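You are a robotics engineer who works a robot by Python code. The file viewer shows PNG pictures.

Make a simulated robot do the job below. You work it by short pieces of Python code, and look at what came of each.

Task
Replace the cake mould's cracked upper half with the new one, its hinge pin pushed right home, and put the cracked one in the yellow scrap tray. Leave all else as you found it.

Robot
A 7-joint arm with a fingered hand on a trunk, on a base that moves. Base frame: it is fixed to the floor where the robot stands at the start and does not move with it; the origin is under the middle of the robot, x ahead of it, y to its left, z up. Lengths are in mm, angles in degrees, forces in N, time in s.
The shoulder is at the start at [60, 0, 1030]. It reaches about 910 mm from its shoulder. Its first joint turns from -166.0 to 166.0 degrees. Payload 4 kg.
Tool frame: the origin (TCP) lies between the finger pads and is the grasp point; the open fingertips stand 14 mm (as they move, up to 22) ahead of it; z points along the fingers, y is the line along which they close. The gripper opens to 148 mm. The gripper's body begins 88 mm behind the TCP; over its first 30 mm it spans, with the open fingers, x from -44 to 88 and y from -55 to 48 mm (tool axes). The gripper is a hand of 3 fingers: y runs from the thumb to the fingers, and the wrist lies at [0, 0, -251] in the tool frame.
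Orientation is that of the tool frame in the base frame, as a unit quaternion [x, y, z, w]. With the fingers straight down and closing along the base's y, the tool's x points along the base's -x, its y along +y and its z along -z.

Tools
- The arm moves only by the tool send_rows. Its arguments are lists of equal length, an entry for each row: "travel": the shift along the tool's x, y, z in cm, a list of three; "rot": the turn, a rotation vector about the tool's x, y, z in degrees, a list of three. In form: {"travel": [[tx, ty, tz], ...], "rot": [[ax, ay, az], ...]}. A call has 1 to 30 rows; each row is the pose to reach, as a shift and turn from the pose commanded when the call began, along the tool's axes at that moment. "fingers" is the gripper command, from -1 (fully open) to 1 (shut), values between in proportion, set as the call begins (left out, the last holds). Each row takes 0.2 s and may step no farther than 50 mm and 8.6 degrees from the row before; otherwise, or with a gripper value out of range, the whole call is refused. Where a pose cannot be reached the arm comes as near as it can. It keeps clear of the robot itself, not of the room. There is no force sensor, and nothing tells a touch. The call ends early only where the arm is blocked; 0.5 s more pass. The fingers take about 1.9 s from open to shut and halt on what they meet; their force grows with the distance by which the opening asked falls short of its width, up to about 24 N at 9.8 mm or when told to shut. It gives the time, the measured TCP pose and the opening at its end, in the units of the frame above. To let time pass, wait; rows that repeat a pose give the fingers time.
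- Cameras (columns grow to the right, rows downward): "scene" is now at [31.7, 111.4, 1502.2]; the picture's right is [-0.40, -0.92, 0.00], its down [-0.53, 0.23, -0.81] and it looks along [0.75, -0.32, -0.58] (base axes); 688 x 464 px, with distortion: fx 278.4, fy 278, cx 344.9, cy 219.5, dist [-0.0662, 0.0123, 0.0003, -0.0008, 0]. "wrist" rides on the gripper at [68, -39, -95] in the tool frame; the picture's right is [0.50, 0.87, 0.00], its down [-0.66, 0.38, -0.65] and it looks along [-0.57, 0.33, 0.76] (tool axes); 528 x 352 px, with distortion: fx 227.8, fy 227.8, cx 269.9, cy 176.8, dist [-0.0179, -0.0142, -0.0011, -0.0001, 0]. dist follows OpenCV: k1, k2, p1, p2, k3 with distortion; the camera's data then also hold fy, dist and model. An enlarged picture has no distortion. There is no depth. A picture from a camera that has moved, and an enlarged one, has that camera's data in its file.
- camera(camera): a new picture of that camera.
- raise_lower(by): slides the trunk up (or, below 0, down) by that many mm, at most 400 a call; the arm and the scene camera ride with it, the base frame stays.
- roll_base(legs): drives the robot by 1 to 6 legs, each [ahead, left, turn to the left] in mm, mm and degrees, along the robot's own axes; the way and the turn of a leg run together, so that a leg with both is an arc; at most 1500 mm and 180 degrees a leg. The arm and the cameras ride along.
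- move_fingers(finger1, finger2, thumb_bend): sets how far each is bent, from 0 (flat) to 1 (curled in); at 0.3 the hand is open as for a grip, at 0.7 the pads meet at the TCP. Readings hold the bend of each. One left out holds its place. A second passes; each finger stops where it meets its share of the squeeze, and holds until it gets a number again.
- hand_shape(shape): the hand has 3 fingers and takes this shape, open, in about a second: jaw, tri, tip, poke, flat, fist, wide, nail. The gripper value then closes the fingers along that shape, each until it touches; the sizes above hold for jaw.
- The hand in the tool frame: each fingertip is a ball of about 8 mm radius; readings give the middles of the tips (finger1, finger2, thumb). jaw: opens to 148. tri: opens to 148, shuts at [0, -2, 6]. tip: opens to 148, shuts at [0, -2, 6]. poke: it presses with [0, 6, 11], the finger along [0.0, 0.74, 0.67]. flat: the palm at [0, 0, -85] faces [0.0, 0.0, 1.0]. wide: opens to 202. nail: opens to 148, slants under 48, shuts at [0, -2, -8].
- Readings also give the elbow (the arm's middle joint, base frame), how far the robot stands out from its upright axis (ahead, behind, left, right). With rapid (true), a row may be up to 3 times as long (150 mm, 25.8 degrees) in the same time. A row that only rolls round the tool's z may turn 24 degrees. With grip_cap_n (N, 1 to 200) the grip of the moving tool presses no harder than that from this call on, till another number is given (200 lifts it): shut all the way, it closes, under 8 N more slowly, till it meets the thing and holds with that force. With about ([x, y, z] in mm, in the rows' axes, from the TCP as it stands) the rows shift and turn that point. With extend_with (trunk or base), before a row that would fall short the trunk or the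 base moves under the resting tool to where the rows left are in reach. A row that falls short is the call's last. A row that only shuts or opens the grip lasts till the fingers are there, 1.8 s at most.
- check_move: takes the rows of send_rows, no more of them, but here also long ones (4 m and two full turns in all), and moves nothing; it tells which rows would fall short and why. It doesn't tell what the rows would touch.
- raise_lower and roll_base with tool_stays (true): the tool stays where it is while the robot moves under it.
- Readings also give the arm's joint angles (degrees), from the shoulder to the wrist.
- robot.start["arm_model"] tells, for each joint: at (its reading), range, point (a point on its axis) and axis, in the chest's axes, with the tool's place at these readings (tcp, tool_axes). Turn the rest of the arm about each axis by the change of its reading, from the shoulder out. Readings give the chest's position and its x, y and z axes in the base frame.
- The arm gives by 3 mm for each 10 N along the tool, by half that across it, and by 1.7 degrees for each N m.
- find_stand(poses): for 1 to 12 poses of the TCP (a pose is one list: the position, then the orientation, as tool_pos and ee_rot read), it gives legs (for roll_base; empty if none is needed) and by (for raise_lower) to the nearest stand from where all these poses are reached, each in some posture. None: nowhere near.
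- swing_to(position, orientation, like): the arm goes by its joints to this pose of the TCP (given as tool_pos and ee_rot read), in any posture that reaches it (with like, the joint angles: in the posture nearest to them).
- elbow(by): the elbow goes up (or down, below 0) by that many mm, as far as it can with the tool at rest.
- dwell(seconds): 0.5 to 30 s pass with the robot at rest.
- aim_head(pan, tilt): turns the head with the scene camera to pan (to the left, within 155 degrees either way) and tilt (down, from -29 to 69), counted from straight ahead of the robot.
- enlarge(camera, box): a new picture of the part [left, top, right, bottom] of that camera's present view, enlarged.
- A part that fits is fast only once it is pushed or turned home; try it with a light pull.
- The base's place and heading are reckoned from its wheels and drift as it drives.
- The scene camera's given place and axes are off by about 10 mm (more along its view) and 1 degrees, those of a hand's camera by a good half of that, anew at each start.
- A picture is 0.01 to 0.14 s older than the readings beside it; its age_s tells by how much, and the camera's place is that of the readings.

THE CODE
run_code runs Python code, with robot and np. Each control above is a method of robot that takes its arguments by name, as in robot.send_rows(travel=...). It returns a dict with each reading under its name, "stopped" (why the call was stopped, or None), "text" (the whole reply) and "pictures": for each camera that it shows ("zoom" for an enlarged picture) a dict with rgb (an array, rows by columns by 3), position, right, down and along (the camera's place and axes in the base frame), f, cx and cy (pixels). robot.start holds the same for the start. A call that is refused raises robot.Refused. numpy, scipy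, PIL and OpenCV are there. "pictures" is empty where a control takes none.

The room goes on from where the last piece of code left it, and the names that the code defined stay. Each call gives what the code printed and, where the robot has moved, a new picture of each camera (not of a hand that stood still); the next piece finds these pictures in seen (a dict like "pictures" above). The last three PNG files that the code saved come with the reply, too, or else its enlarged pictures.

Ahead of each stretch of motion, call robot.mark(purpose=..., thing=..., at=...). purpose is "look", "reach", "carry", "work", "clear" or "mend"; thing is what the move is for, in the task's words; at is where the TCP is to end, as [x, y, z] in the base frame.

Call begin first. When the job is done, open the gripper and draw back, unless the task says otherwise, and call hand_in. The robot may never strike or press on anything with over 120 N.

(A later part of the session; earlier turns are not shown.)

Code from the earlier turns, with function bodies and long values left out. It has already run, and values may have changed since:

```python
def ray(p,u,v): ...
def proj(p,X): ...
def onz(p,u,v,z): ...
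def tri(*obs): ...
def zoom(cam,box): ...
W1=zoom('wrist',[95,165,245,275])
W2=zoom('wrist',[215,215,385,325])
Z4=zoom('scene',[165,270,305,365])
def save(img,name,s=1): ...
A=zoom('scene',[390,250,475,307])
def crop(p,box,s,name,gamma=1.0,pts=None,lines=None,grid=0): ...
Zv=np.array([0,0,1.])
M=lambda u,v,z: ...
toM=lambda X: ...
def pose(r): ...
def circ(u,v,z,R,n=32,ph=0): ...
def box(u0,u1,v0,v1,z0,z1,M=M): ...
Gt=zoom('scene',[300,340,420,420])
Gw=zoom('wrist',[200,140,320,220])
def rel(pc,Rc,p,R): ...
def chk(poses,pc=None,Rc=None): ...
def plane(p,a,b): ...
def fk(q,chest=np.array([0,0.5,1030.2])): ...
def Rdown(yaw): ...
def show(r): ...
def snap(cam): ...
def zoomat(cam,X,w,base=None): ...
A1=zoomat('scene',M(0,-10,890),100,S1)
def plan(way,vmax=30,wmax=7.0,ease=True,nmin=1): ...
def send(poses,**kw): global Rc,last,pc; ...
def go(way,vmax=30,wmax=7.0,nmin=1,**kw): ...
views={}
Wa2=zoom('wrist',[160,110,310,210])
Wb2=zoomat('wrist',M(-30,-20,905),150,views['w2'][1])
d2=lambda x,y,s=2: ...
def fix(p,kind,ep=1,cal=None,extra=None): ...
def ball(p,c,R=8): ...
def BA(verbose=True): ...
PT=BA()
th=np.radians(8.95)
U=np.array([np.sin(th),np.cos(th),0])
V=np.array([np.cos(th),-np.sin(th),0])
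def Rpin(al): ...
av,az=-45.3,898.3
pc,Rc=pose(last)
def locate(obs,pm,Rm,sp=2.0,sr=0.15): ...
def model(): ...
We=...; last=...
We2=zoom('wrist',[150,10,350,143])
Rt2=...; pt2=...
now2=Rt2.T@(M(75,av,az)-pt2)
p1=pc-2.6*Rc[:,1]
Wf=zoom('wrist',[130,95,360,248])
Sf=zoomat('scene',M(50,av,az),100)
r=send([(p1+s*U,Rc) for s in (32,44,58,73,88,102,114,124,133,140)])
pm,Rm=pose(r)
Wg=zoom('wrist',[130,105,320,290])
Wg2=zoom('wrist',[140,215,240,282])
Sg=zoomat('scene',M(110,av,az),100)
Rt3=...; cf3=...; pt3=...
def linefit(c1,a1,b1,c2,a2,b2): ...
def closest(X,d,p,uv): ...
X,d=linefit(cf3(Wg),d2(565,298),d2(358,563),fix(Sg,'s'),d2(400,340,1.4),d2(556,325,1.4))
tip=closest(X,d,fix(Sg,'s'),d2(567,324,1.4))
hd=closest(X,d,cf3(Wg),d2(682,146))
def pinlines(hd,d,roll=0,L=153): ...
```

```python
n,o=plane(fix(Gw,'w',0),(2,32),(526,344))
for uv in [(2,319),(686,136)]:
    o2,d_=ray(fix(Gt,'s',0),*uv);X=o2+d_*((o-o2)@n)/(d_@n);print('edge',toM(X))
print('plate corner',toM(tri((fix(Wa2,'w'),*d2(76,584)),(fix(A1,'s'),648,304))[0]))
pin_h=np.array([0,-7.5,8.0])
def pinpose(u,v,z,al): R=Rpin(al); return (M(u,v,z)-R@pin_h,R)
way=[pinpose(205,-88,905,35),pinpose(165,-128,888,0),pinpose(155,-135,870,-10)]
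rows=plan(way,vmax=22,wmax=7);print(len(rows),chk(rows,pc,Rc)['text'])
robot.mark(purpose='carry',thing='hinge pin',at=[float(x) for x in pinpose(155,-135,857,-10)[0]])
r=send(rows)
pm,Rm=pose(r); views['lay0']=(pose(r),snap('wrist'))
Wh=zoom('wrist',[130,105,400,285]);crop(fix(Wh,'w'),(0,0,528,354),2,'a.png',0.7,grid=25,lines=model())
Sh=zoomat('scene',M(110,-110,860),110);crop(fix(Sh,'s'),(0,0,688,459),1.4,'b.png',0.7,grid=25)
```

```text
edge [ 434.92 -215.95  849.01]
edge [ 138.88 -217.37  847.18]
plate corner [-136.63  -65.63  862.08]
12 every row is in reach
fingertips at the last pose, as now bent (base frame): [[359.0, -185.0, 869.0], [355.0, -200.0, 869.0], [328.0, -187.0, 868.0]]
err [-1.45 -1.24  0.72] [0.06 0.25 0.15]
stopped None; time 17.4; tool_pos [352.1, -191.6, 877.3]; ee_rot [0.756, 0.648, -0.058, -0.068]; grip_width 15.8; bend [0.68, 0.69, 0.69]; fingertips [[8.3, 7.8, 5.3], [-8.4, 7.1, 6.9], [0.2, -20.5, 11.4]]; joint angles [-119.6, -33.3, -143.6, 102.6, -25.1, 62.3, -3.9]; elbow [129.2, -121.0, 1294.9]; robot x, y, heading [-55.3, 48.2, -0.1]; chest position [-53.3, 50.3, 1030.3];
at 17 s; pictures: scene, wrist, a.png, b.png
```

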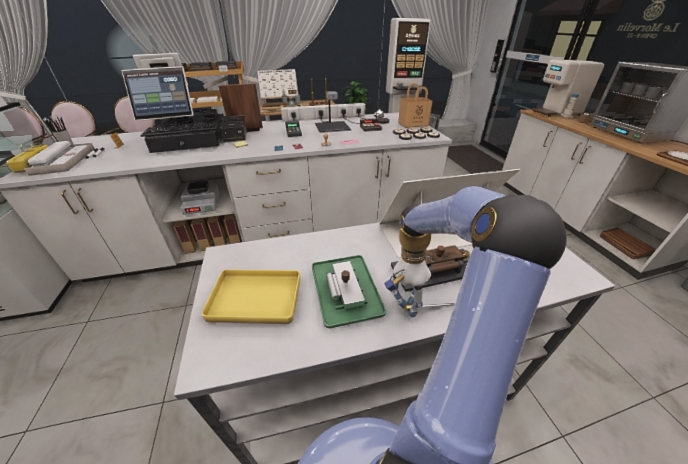

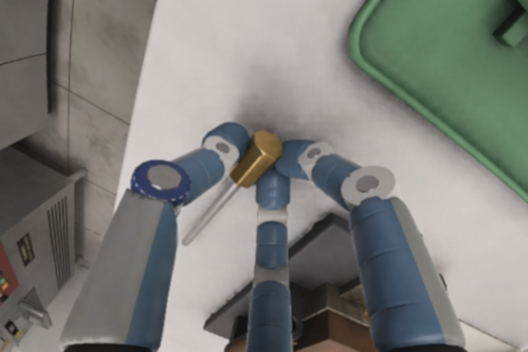

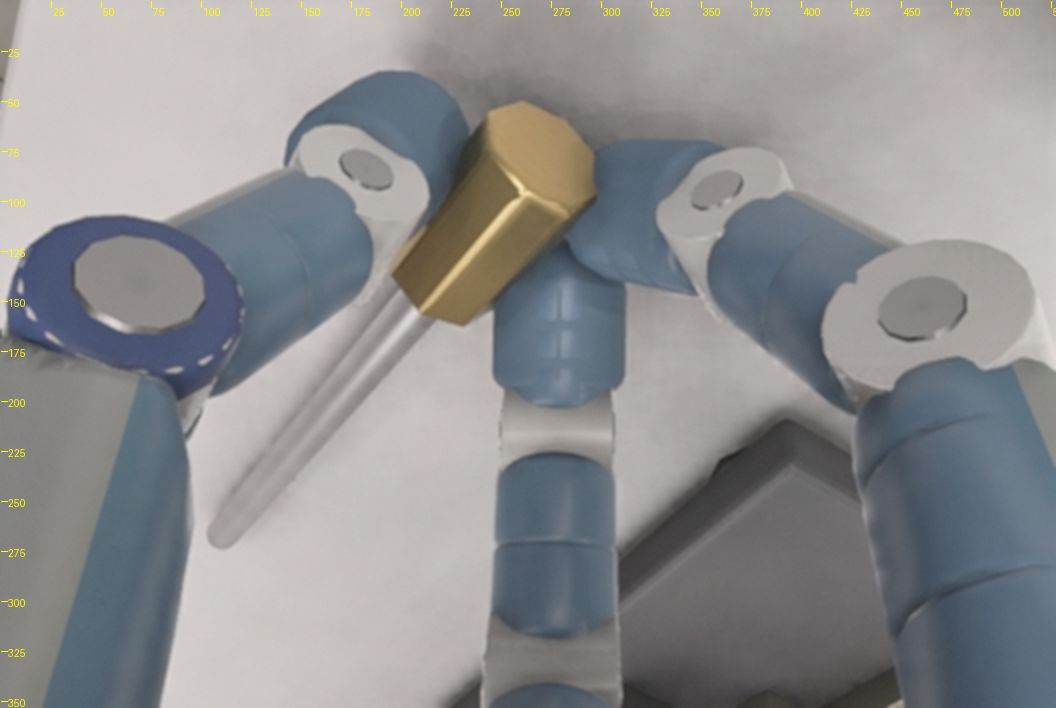

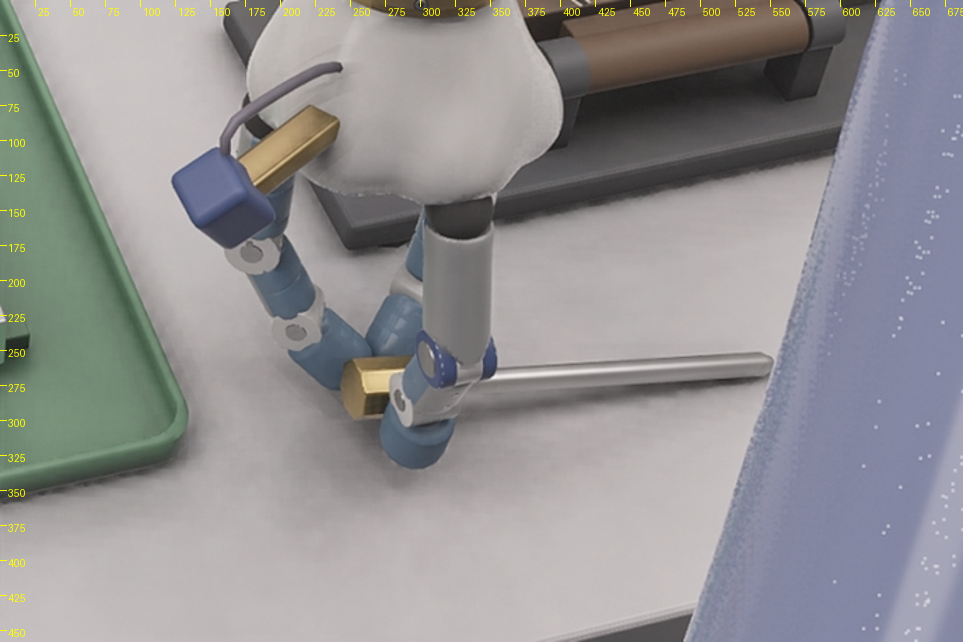

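```python
cw,cs=fix(Wh,'w'),fix(Sh,'s')
tip,e1=tri((cw,*d2(217,540)),(cs,*d2(773,364,1.4)));hd,e2=tri((cw,*d2(533,157)),(cs,*d2(352,388,1.4)))
print(toM(tip),e1,toM(hd),e2,np.linalg.norm(tip-hd),Rm.T@(tip-pm),Rm.T@(hd-pm))
print('plate top corner',toM(onz(cw,*d2(793,468),862)),toM(onz(cs,*d2(350,226,1.4),862)),toM(onz(fix(A1,'s'),112,417,862)))
print('plate bottom corner',[toM(onz(cw,*d2(787,419),z)) for z in (848,850,852)])
```

```text
[  15.98 -145.67  850.34] [0.30205282602496836, 0.30205282602490197] [ 167.35 -135.37  874.19] [0.8015547505337924, 0.8015547505338447] 153.58401100936507 [-137.53  -13.49   29.77] [13.82 -7.19  4.47]
plate top corner [133.08 -64.96 862.  ] [134.95 -65.15 862.  ] [135.66 -66.68 862.  ]
plate bottom corner [array([131.7 , -64.12, 848.  ]), array([133.13, -65.42, 850.  ]), array([134.55, -66.73, 852.  ])]
at 17 s; pictures: none, as the robot has not moved
```

```python
p2=pc.copy()
r=send([(p2-s*Zv,Rc) for s in (4,8,11,12.5)])
Wi=zoom('wrist',[130,105,400,285]);crop(fix(Wi,'w'),(0,0,528,354),2,'a.png',0.7,grid=25)
robot.mark(purpose='clear',thing='hinge pin',at=[float(x) for x in pc+60*Zv])
r=send([(pc,Rc)],fingers=0.3)
pm,Rm=pose(r)
Wj=zoom('wrist',[130,105,400,285]);crop(fix(Wj,'w'),(0,0,528,354),2,'b.png',0.7,grid=25)
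Sj=zoomat('scene',M(110,-110,860),110);crop(fix(Sj,'s'),(0,0,688,459),1.4,'c.png',0.7,grid=25)
```

```text
err [-2.35 -2.24  2.22] [-0.04  0.18 -0.  ]
stopped None; time 18.7; tool_pos [351.2, -192.6, 866.3]; ee_rot [0.757, 0.647, -0.058, -0.067]; grip_width 15.1; bend [0.69, 0.69, 0.69]; fingertips [[7.0, 7.2, 6.0], [-6.1, 5.8, 6.3], [0.1, -21.7, 11.8]]; joint angles [-114.7, -37.0, -136.3, 103.0, -31.2, 62.9, 1.2]; elbow [125.4, -143.6, 1284.5]; robot x, y, heading [-55.3, 48.2, -0.1]; chest position [-53.7, 48.5, 1030.6]; 
err [-2.05 -0.44  1.92] [0.04 0.08 0.08]
stopped None; time 19.4; tool_pos [351.5, -190.8, 866.0]; ee_rot [0.757, 0.648, -0.057, -0.067]; grip_width 4.1; bend [0.69, 0.69, 0.67]; fingertips [[8.6, 7.1, 5.3], [-6.8, 6.6, 5.8], [0.2, -23.9, 12.7]]; joint angles [-114.6, -37.1, -136.3, 103.2, -31.2, 62.7, 1.2]; elbow [125.4, -143.6, 1284.5]; robot x, y, heading [-55.3, 48.2, -0.1]; chest position [-53.7, 48.5, 1030.4];
at 20 s; pictures: scene, wrist, a.png, b.png, c.png
```

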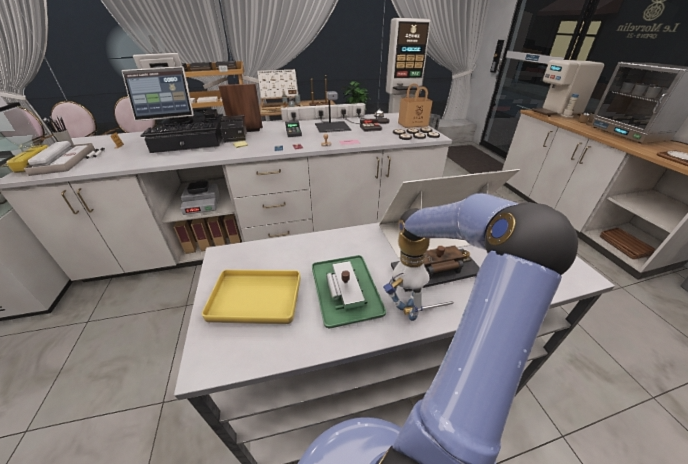

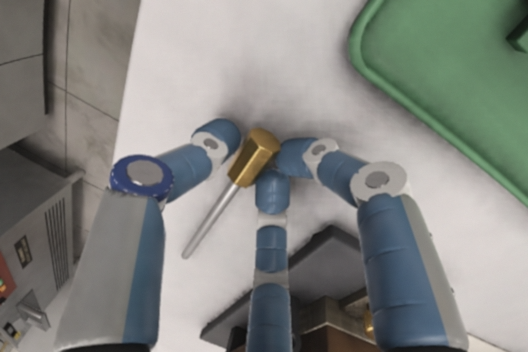

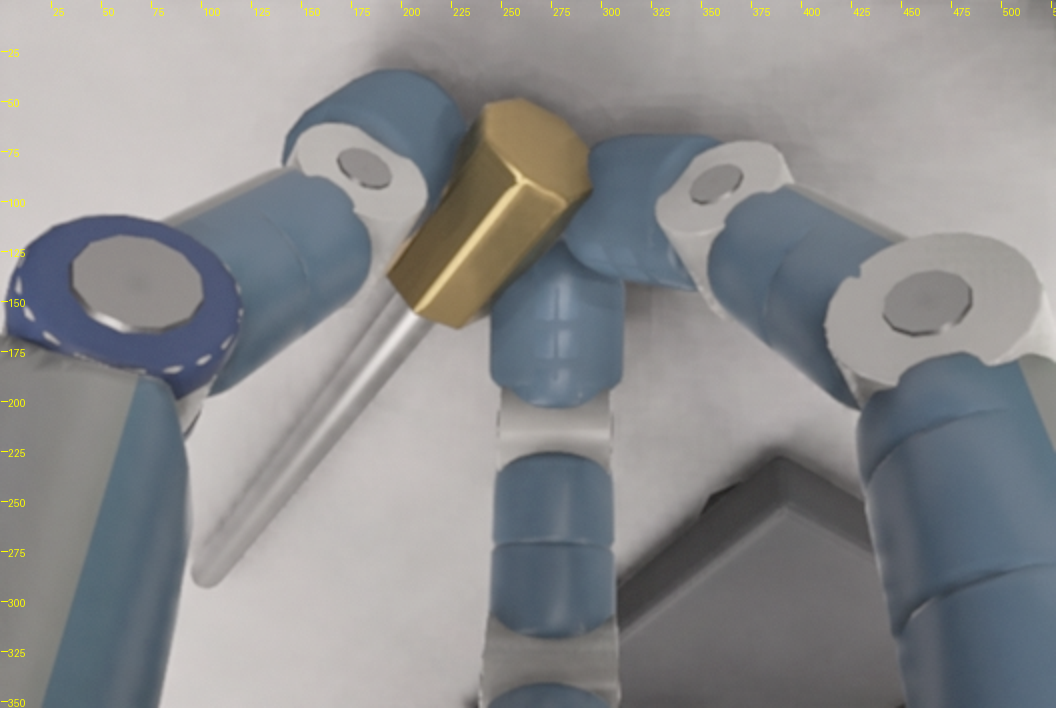

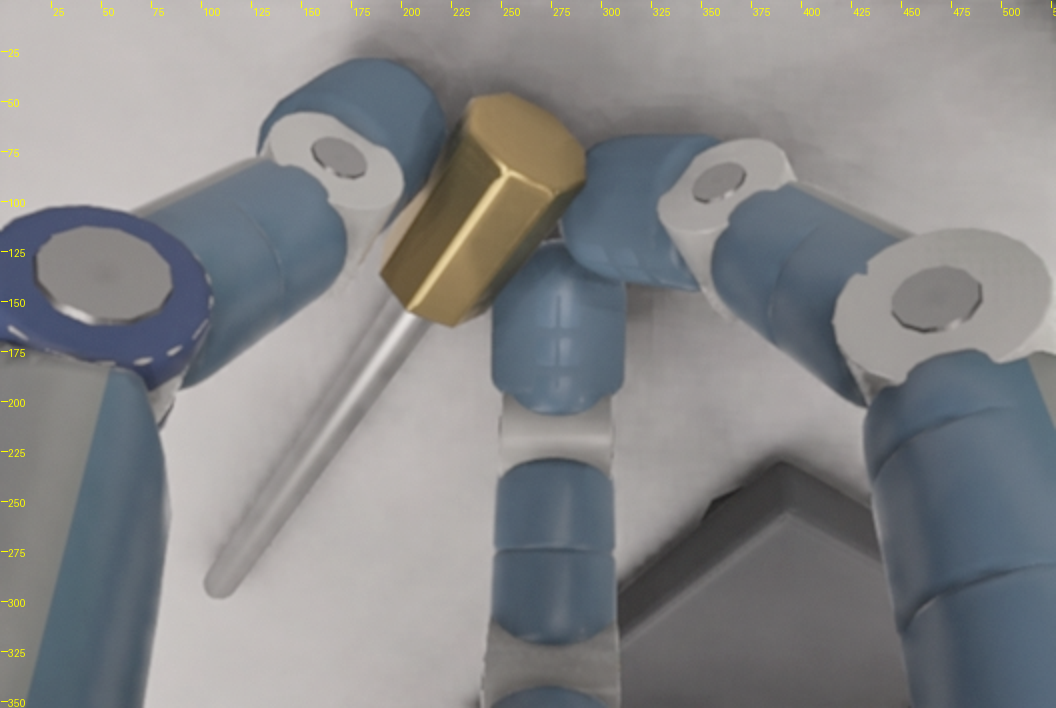

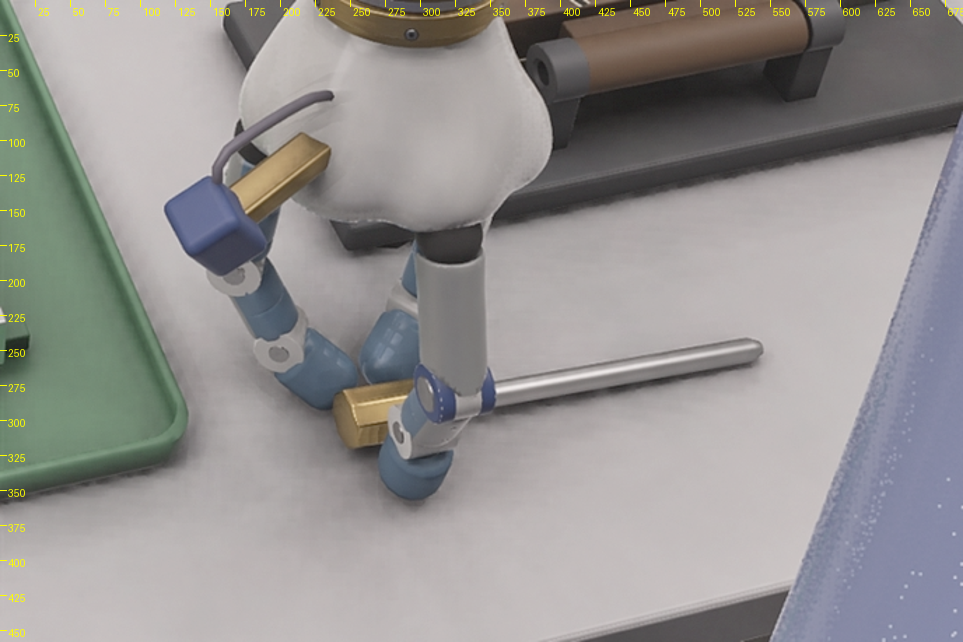

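```python
Wj=zoom('wrist',[130,105,400,285]);crop(fix(Wj,'w'),(0,0,528,354),2,'b.png',0.7,grid=25)
Sj=zoomat('scene',M(110,-110,860),110);crop(fix(Sj,'s'),(0,0,688,459),1.4,'c.png',0.7,grid=25)
print(last['text'])
```

```text
time: 19.4
tool_pos: [351.5, -190.8, 866.0]
ee_rot: [0.757, 0.648, -0.057, -0.067]
grip_width: 4.1
shape: jaw
bend: [0.69, 0.69, 0.67]
fingertips: [[8.6, 7.1, 5.3], [-6.8, 6.6, 5.8], [0.2, -23.9, 12.7]]
joint angles: [-114.6, -37.1, -136.3, 103.2, -31.2, 62.7, 1.2]
elbow: [125.4, -143.6, 1284.5]
joints allow a turn about the tool's z of: [170.0, -200.0]
trunk travel left (down, up): [-465.0, 125.0]
robot x, y, heading: [-55.3, 48.2, -0.1]
stands out: [495.0, 331.0, 309.0, 305.0]
chest position: [-53.7, 48.5, 1030.4]
chest axes: [[1.0, 0.0022, 0.0001], [-0.0022, 1.0, -0.0001], [-0.0001, 0.0001, 1.0]]
head pan, tilt: [-23.3, 35.5]
at 21 s; pictures: b.png, c.png
```

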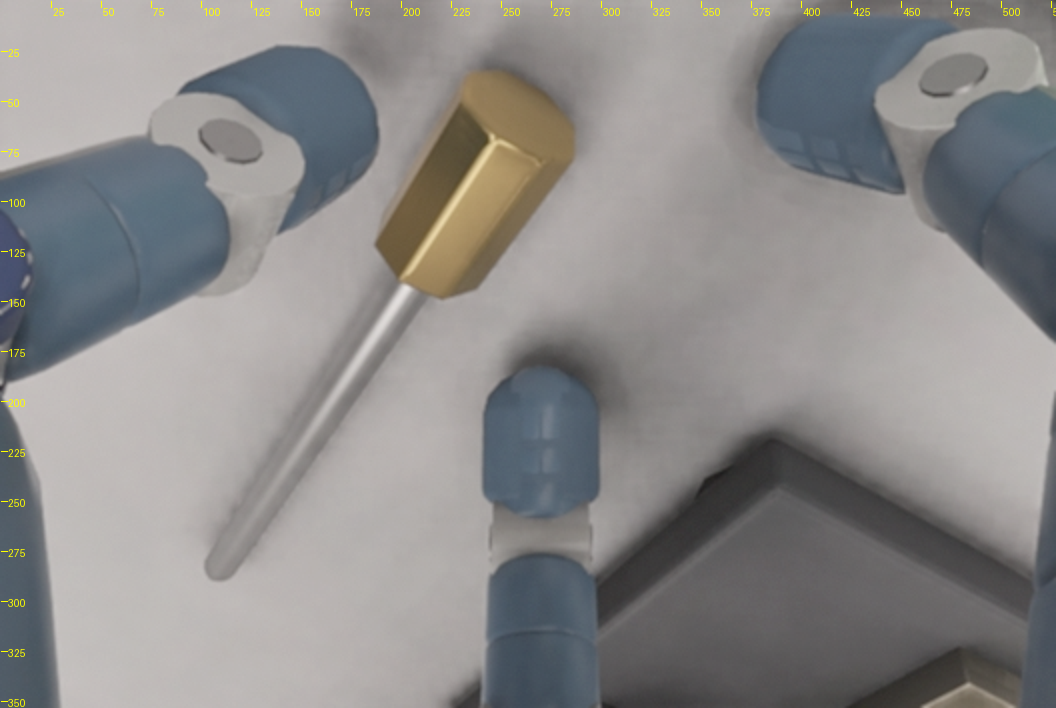

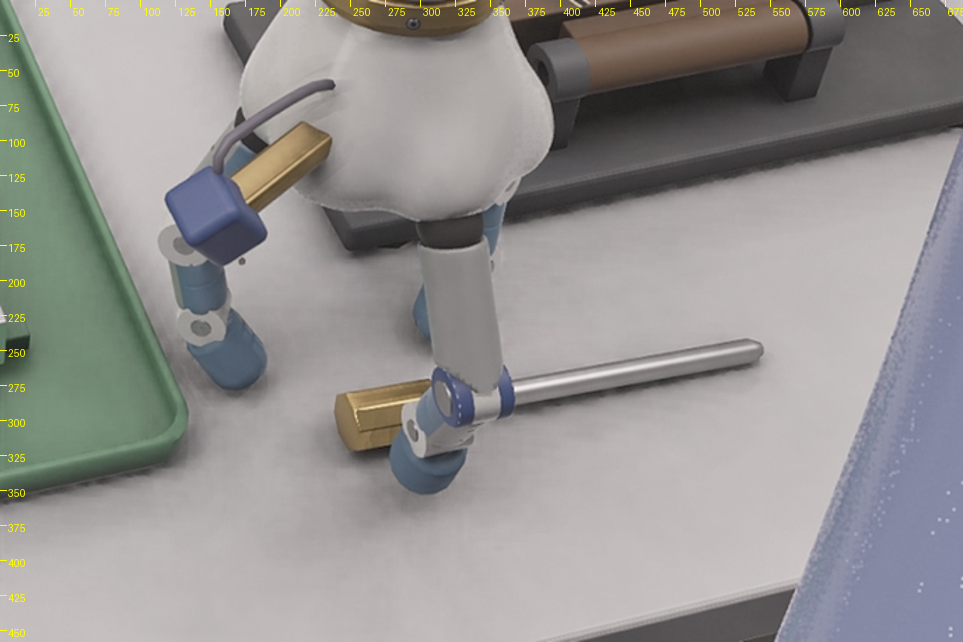

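```python
kt,e=tri((fix(Wa2,'w'),*d2(779,409)),(fix(A1,'s'),353,136),(fix(A,'s',0),385,110),(fix(W1,'w',0),195,291));print(toM(kt),e)
kv=-5.0
def knob(Mf,z0,kv=-5.0,R=10.8,h0=10,h1=33): return [np.array([Mf(R_*np.cos(a),kv+R_*np.sin(a),z0+h) for a in np.linspace(0,2*np.pi,25)]) for R_,h in ((6,0),(R,h0),(R,h1))]
crop(fix(Wa2,'w'),(280,90,460,250),5,'a.png',0.7,grid=25,lines=knob(M,908.6))
crop(fix(Wb2,'w'),(290,50,480,220),5,'b.png',0.7,grid=25,lines=knob(M,908.6))
crop(fix(A1,'s'),(300,100,410,220),6,'c.png',0.7,grid=25,lines=knob(M,908.6))
```

```text
[  0.36  -4.72 941.43] [0.6523054890629946, 1.3961867446760388, 0.8092010748817164, 0.9902316529853377]
at 21 s; pictures: a.png, b.png, c.png
```

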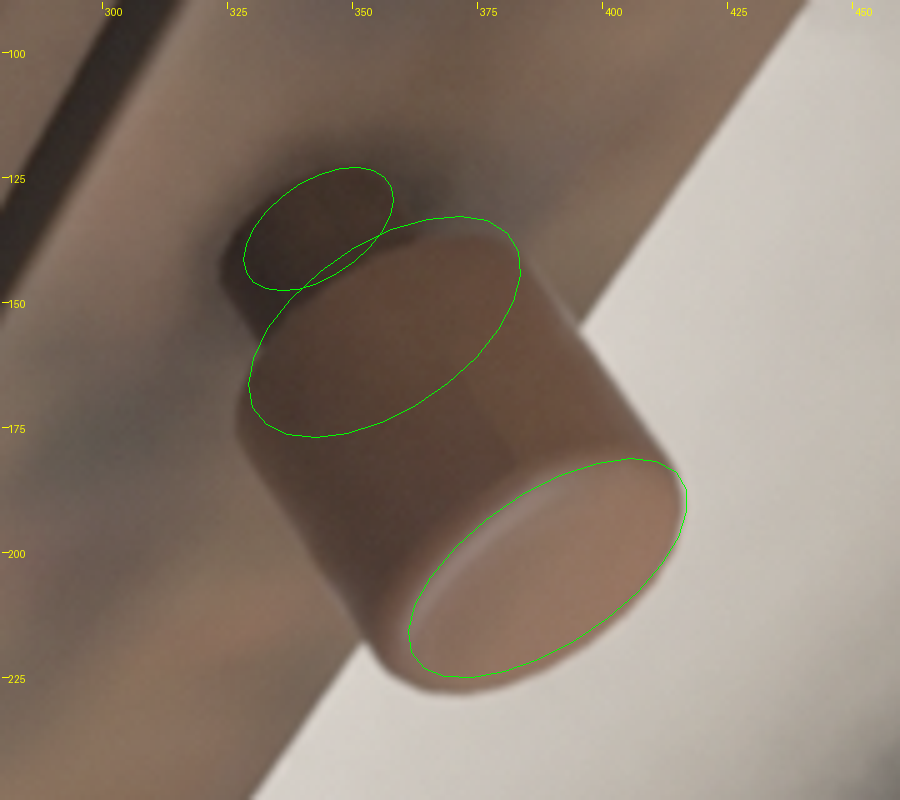

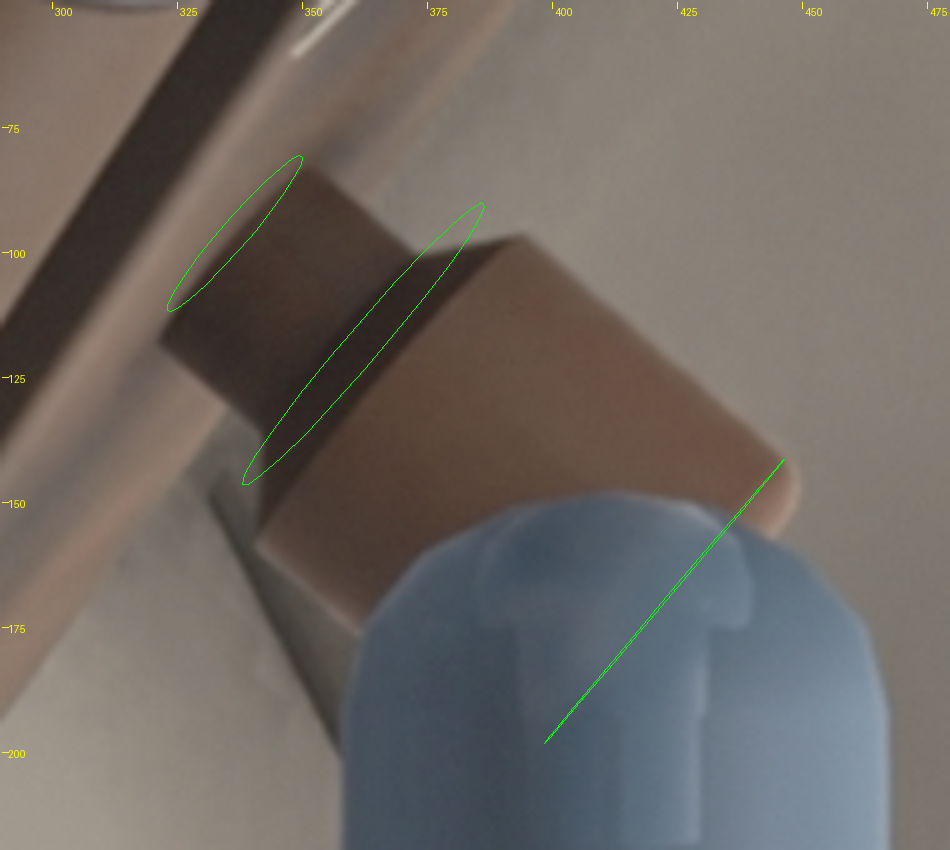

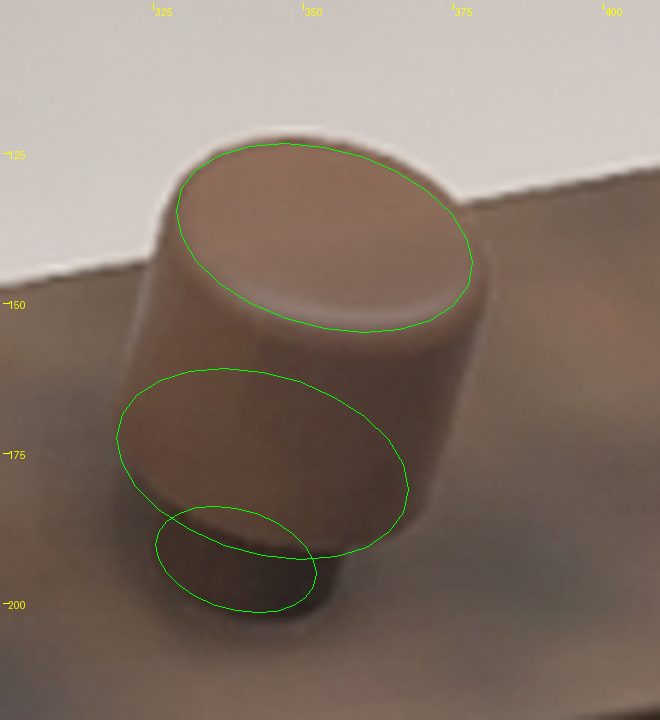

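```python
kv=-5.5
def knob(Mf,z0,kv=-5.5): return [np.array([Mf(R_*np.cos(a),kv+R_*np.sin(a),z0+h) for a in np.linspace(0,2*np.pi,25)]) for R_,h in ((7,0),(12,13),(12,31.5))]
yawU=90-np.degrees(th); Rk=Rdown(yawU+60)
way=[(pc+38*Zv,Rpin(-6)),(M(100,-85,958),Rdown(yawU+25)),(M(20,-20,975),Rdown(yawU+55)),(M(0,kv,966),Rk)]
rows=plan(way,vmax=30,wmax=7);print(len(rows),chk(rows,pc,Rc)['text'])
robot.mark(purpose='reach',thing='cracked upper half',at=[float(x) for x in M(0,kv,934.6)])
r=send(rows,fingers=0.2)
pm,Rm=pose(r); views['k0']=(pose(r),snap('wrist'))
Wk=zoom('wrist',[110,20,430,233]);crop(fix(Wk,'w'),(0,0,528,354),2,'a.png',0.7,grid=25,lines=model()+knob(M,908.6))
Sk=zoomat('scene',M(90,-135,855),90);crop(fix(Sk,'s'),(0,0,688,459),1.4,'b.png',0.7,grid=25)
```

```text
12 every row is in reach
fingertips at the last pose, as now bent (base frame): [[432.0, -327.0, 958.0], [485.0, -370.0, 958.0], [425.0, -390.0, 959.0]]
err [-1.39 -0.85 -2.2 ] [0.18 0.18 0.05]
stopped None; time 24.2; tool_pos [447.3, -363.1, 963.8]; ee_rot [0.333, 0.943, 0.001, -0.002]; grip_width 58.8; bend [0.54, 0.54, 0.54]; fingertips [[32.7, 18.9, 5.5], [-31.7, 18.5, 5.8], [-0.4, -36.7, 5.9]]; joint angles [-114.9, -60.4, -117.5, 48.3, -50.4, 91.8, -74.5]; elbow [164.1, -210.0, 1179.7]; robot x, y, heading [-55.3, 48.2, -0.1]; chest position [-52.7, 49.1, 1030.2];
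at 24 s; pictures: scene, wrist, a.png, b.png
```

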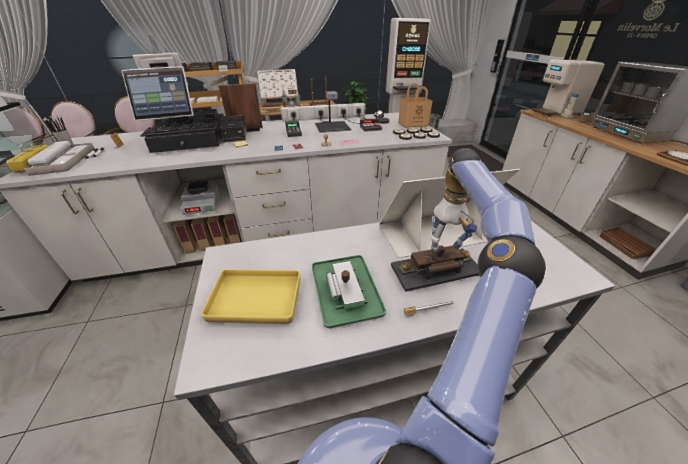

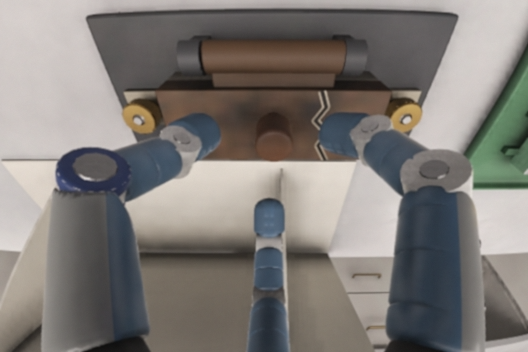

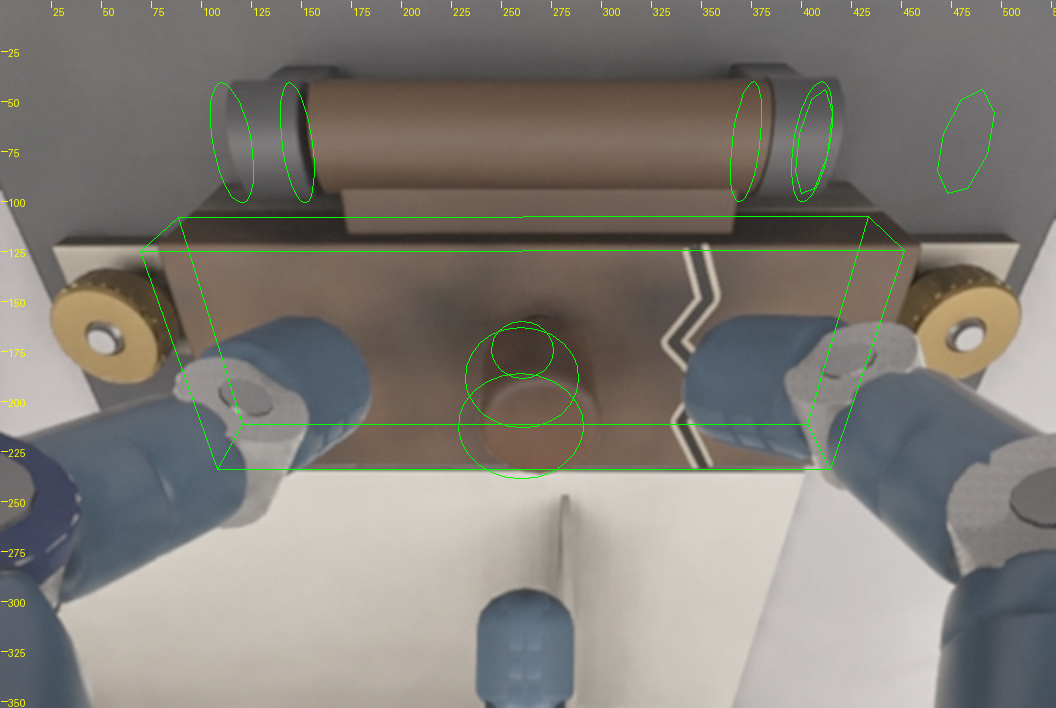

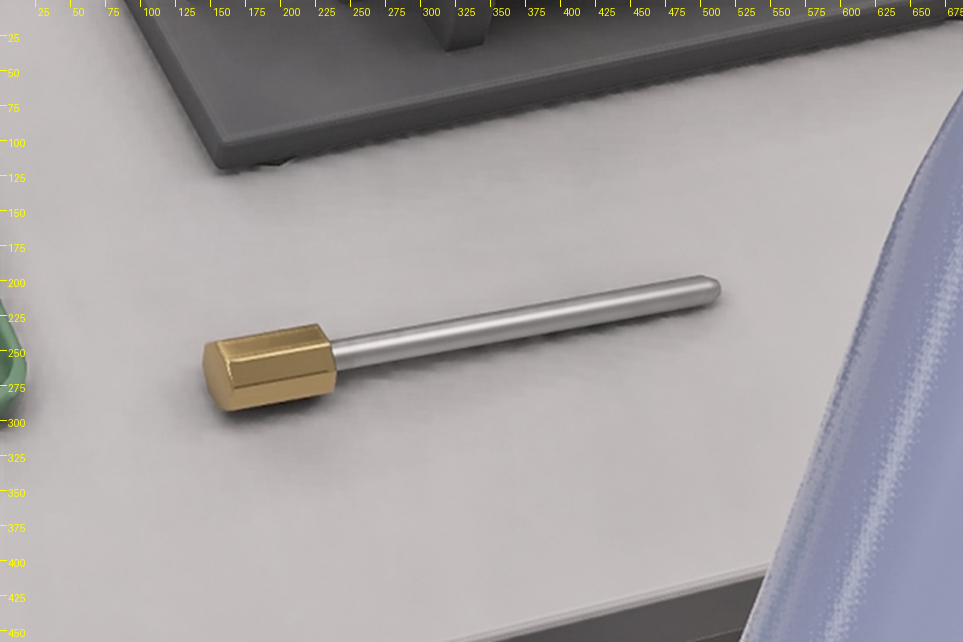

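```python
ptk,Rtk,cfk=locate([(Wk,PT['sl'],d2(970,339)),(Wk,PT['sr'],d2(100,340)),(Wk,PT['nl'],d2(918,243)),(Wk,PT['nr'],d2(158,245))],pm,Rm,sp=3,sr=0.3)
print('true-cmd',ptk-pc,toM(ptk))
Wk2=zoom('wrist',[160,20,380,167])
crop(cfk(Wk),(0,0,528,354),2,'a.png',0.7,grid=25,lines=model()+knob(M,908.6))
crop(cfk(Wk2),(0,0,528,354),2,'b.png',0.7,grid=25)
```

```text
corr [ 0.7  -2.98  0.9  -0.01  0.07 -0.05] res [-0.9 -0.1  0.6 -0.4  0.9  0.2 -0.8  0.4] sd [0.43 0.59 0.57 0.26 0.3  0.16]
true-cmd [-0.69 -3.82 -1.3 ] [ -3.89  -5.59 964.7 ]
at 24 s; pictures: a.png, b.png
```

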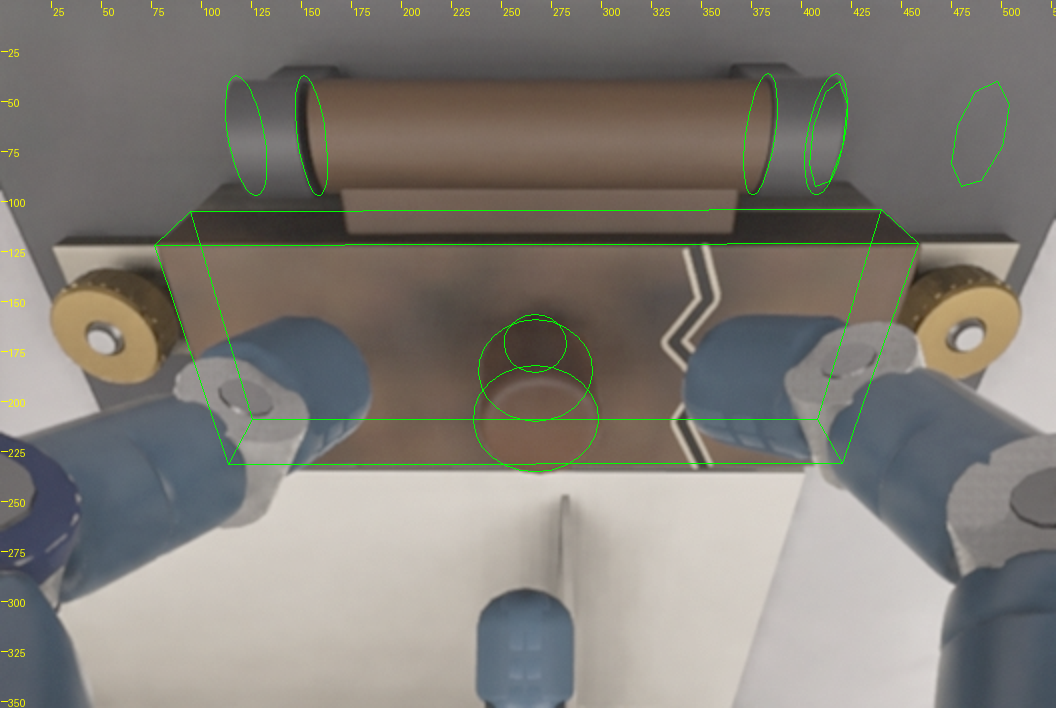

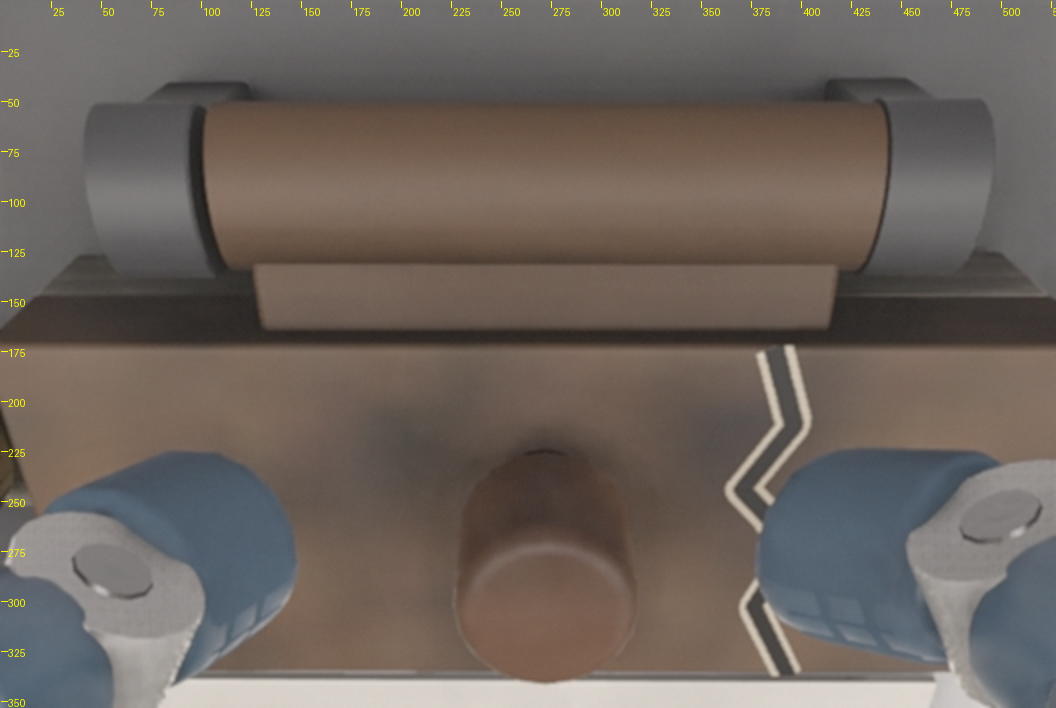

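```python
off=ptk-pc
tgt=M(0.9,-4.8,934.6)-off
r=go([(tgt,Rk)],vmax=12)
Wl=zoom('wrist',[110,0,430,213]);pm,Rm=pose(r)
crop(fix(Wl,'w'),(0,0,528,354),2,'a.png',0.7,grid=25)
r=send([(pc,Rc)]*3,fingers=1.0)
pm,Rm=pose(r);views['k1']=(pose(r),snap('wrist'))
Wm=zoom('wrist',[110,0,430,213])
crop(fix(Wm,'w'),(0,0,528,354),2,'b.png',0.7,grid=25)
```

```text
err [-2.81 -1.05 -0.6 ] [0.18 0.18 0.05]
stopped None; time 25.3; tool_pos [447.4, -358.7, 935.3]; ee_rot [0.333, 0.943, 0.001, -0.002]; grip_width 58.8; bend [0.54, 0.54, 0.54]; fingertips [[32.7, 18.9, 5.5], [-31.7, 18.5, 5.8], [-0.4, -36.7, 5.9]]; joint angles [-113.1, -61.3, -117.5, 53.9, -51.1, 87.6, -72.0]; elbow [157.5, -216.4, 1176.2]; robot x, y, heading [-55.3, 48.2, -0.1]; chest position [-52.5, 49.1, 1030.2]; 
err [-0.81 -0.55 -2.3 ] [0.04 0.11 0.05]
stopped None; time 28.2; tool_pos [449.4, -358.2, 933.6]; ee_rot [0.333, 0.943, 0.0, -0.001]; grip_width 20.8; bend [0.66, 0.67, 0.63]; fingertips [[14.0, 7.7, 5.2], [-10.4, 7.1, 6.0], [0.2, -20.4, 5.5]]; joint angles [-113.0, -61.3, -117.5, 54.0, -51.1, 87.4, -71.9]; elbow [156.8, -219.6, 1177.2]; robot x, y, heading [-55.3, 48.2, -0.1]; chest position [-52.2, 49.0, 1030.2];
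at 28 s; pictures: scene, wrist, a.png, b.png
```

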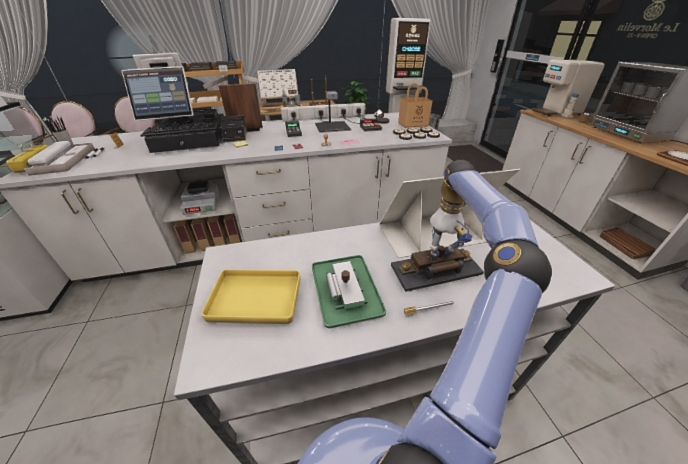

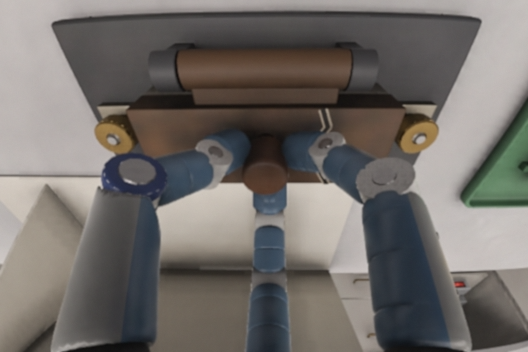

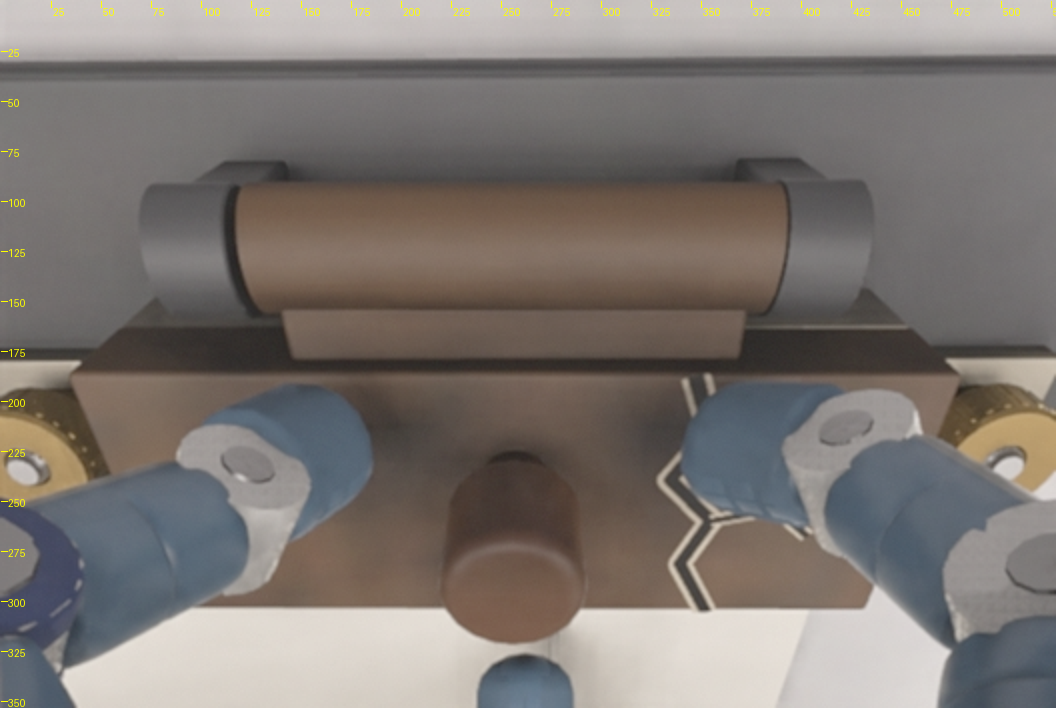

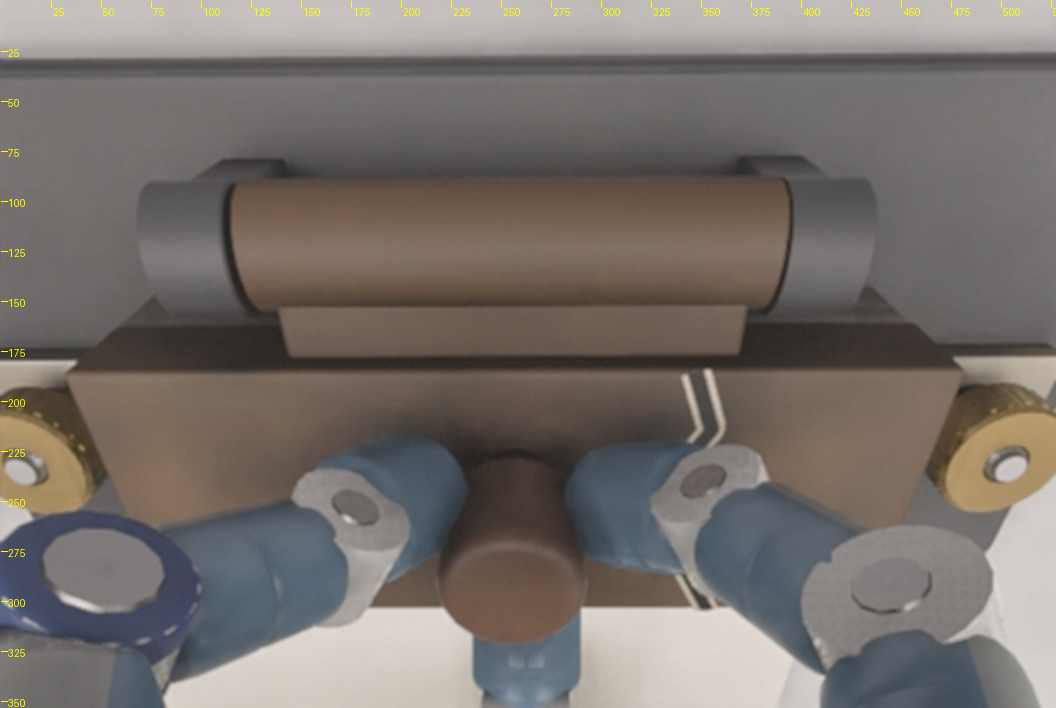

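```python
ptm,Rtm,cfm=locate([(Wm,PT['sl'],d2(1011,466)),(Wm,PT['sr'],d2(19,468)),(Wm,M(78.5,-27.5,908.6),d2(962,367)),(Wm,M(-77.5,-27.5,908.6),d2(68,372))],pm,Rm,sp=3,sr=0.3)
print('true-cmd',ptm-pc,toM(ptm),'knob in tool',Rtm.T@(M(0.5,-5.2,928.6)-ptm))
tipsW_=np.array(last['fingertips'])@Rtm.T+ptm
crop(cfm(Wm),(0,0,528,354),2,'a.png',0.7,grid=25,lines=model()+knob(M,908.6)+[ball(cfm(Wm),t) for t in tipsW_])
S2=snap('scene');Y=zoomat('scene',[565,195,860],130,S2);crop(Y,(0,0,688,459),1.4,'b.png',0.8,grid=25)
print('yellow rim',[tri((fix(Z4,'s',0),*a),(fix(W2,'w',0),*b))[0] for a,b in [((540,333),(384,205)),((92,330),(478,283))]])
Yc=[onz(fix(Z4,'s',0),*uv,876) for uv in [(86,336),(220,80),(602,82),(545,338)]];print(Yc,np.mean(Yc,0))
```

```text
corr [ 1.82 -4.88  0.61  0.02  0.11 -0.11] res [-0.7 -0.6  0.6 -0.3  0.6  0.7 -0.7  0.2] sd [0.3  0.44 0.38 0.25 0.31 0.17]
true-cmd [ 1.01 -5.43 -1.69] [ -0.42  -2.87 934.21] knob in tool [ 2.46 -0.36  5.62]
yellow rim [array([437.27, 115.24, 877.64]), array([532.79, 330.48, 874.5 ])]
[array([529.67, 332.51, 876.  ]), array([686.8 , 265.34, 876.  ]), array([590.2 ,  44.53, 876.  ]), array([434.16, 113.59, 876.  ])] [560.21 188.99 876.  ]
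at 28 s; pictures: a.png, b.png
```

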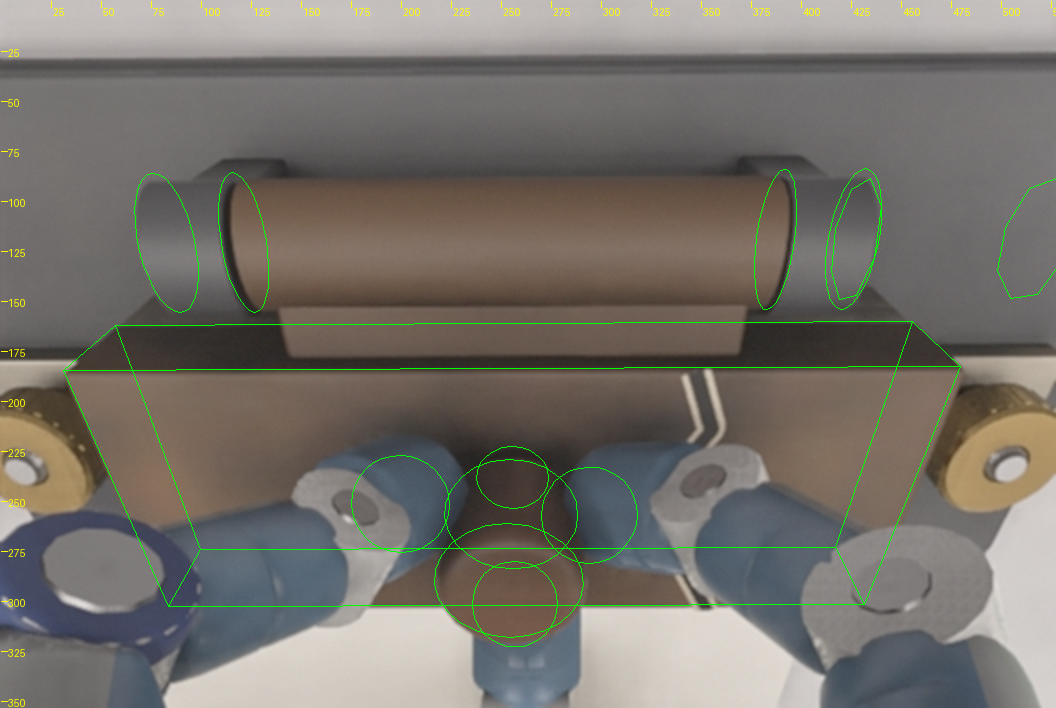

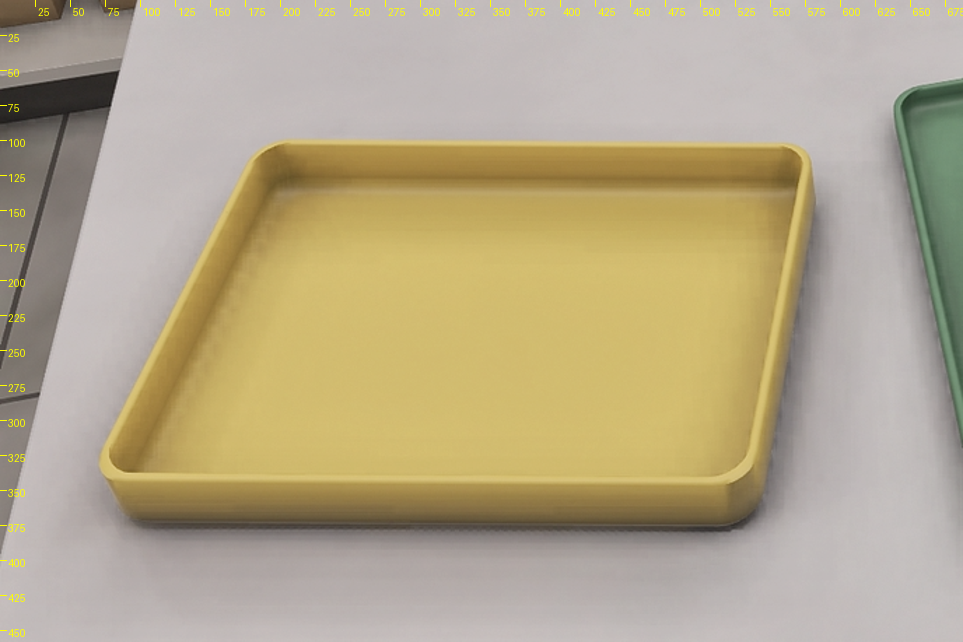

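```python
pc_seat,Rc_seat=pc.copy(),Rc.copy()
robot.mark(purpose='carry',thing='cracked upper half',at=[558,186,899])
r=send([(pc_seat+s*Zv,Rc) for s in (3,8,16,26,38,48)])
pm,Rm=pose(r)
Wn=zoom('wrist',[110,0,430,213]);crop(fix(Wn,'w'),(0,0,528,354),2,'a.png',0.7,grid=25)
Sn=zoomat('scene',M(0,-10,910),110);crop(fix(Sn,'s'),(0,0,688,459),1.4,'b.png',0.7,grid=25)
```

```text
err [-2.11  0.25 -0.7 ] [0.18 0.18 0.05]
stopped None; time 29.9; tool_pos [448.1, -357.4, 983.2]; ee_rot [0.333, 0.943, 0.001, -0.002]; grip_width 20.3; bend [0.66, 0.68, 0.63]; fingertips [[14.0, 7.7, 5.2], [-10.4, 7.1, 6.0], [0.2, -20.4, 5.5]]; joint angles [-115.8, -58.6, -118.2, 46.9, -48.8, 93.6, -74.9]; elbow [167.2, -203.8, 1192.6]; robot x, y, heading [-55.3, 48.2, -0.1]; chest position [-52.2, 48.8, 1030.3];
at 30 s; pictures: scene, wrist, a.png, b.png
```

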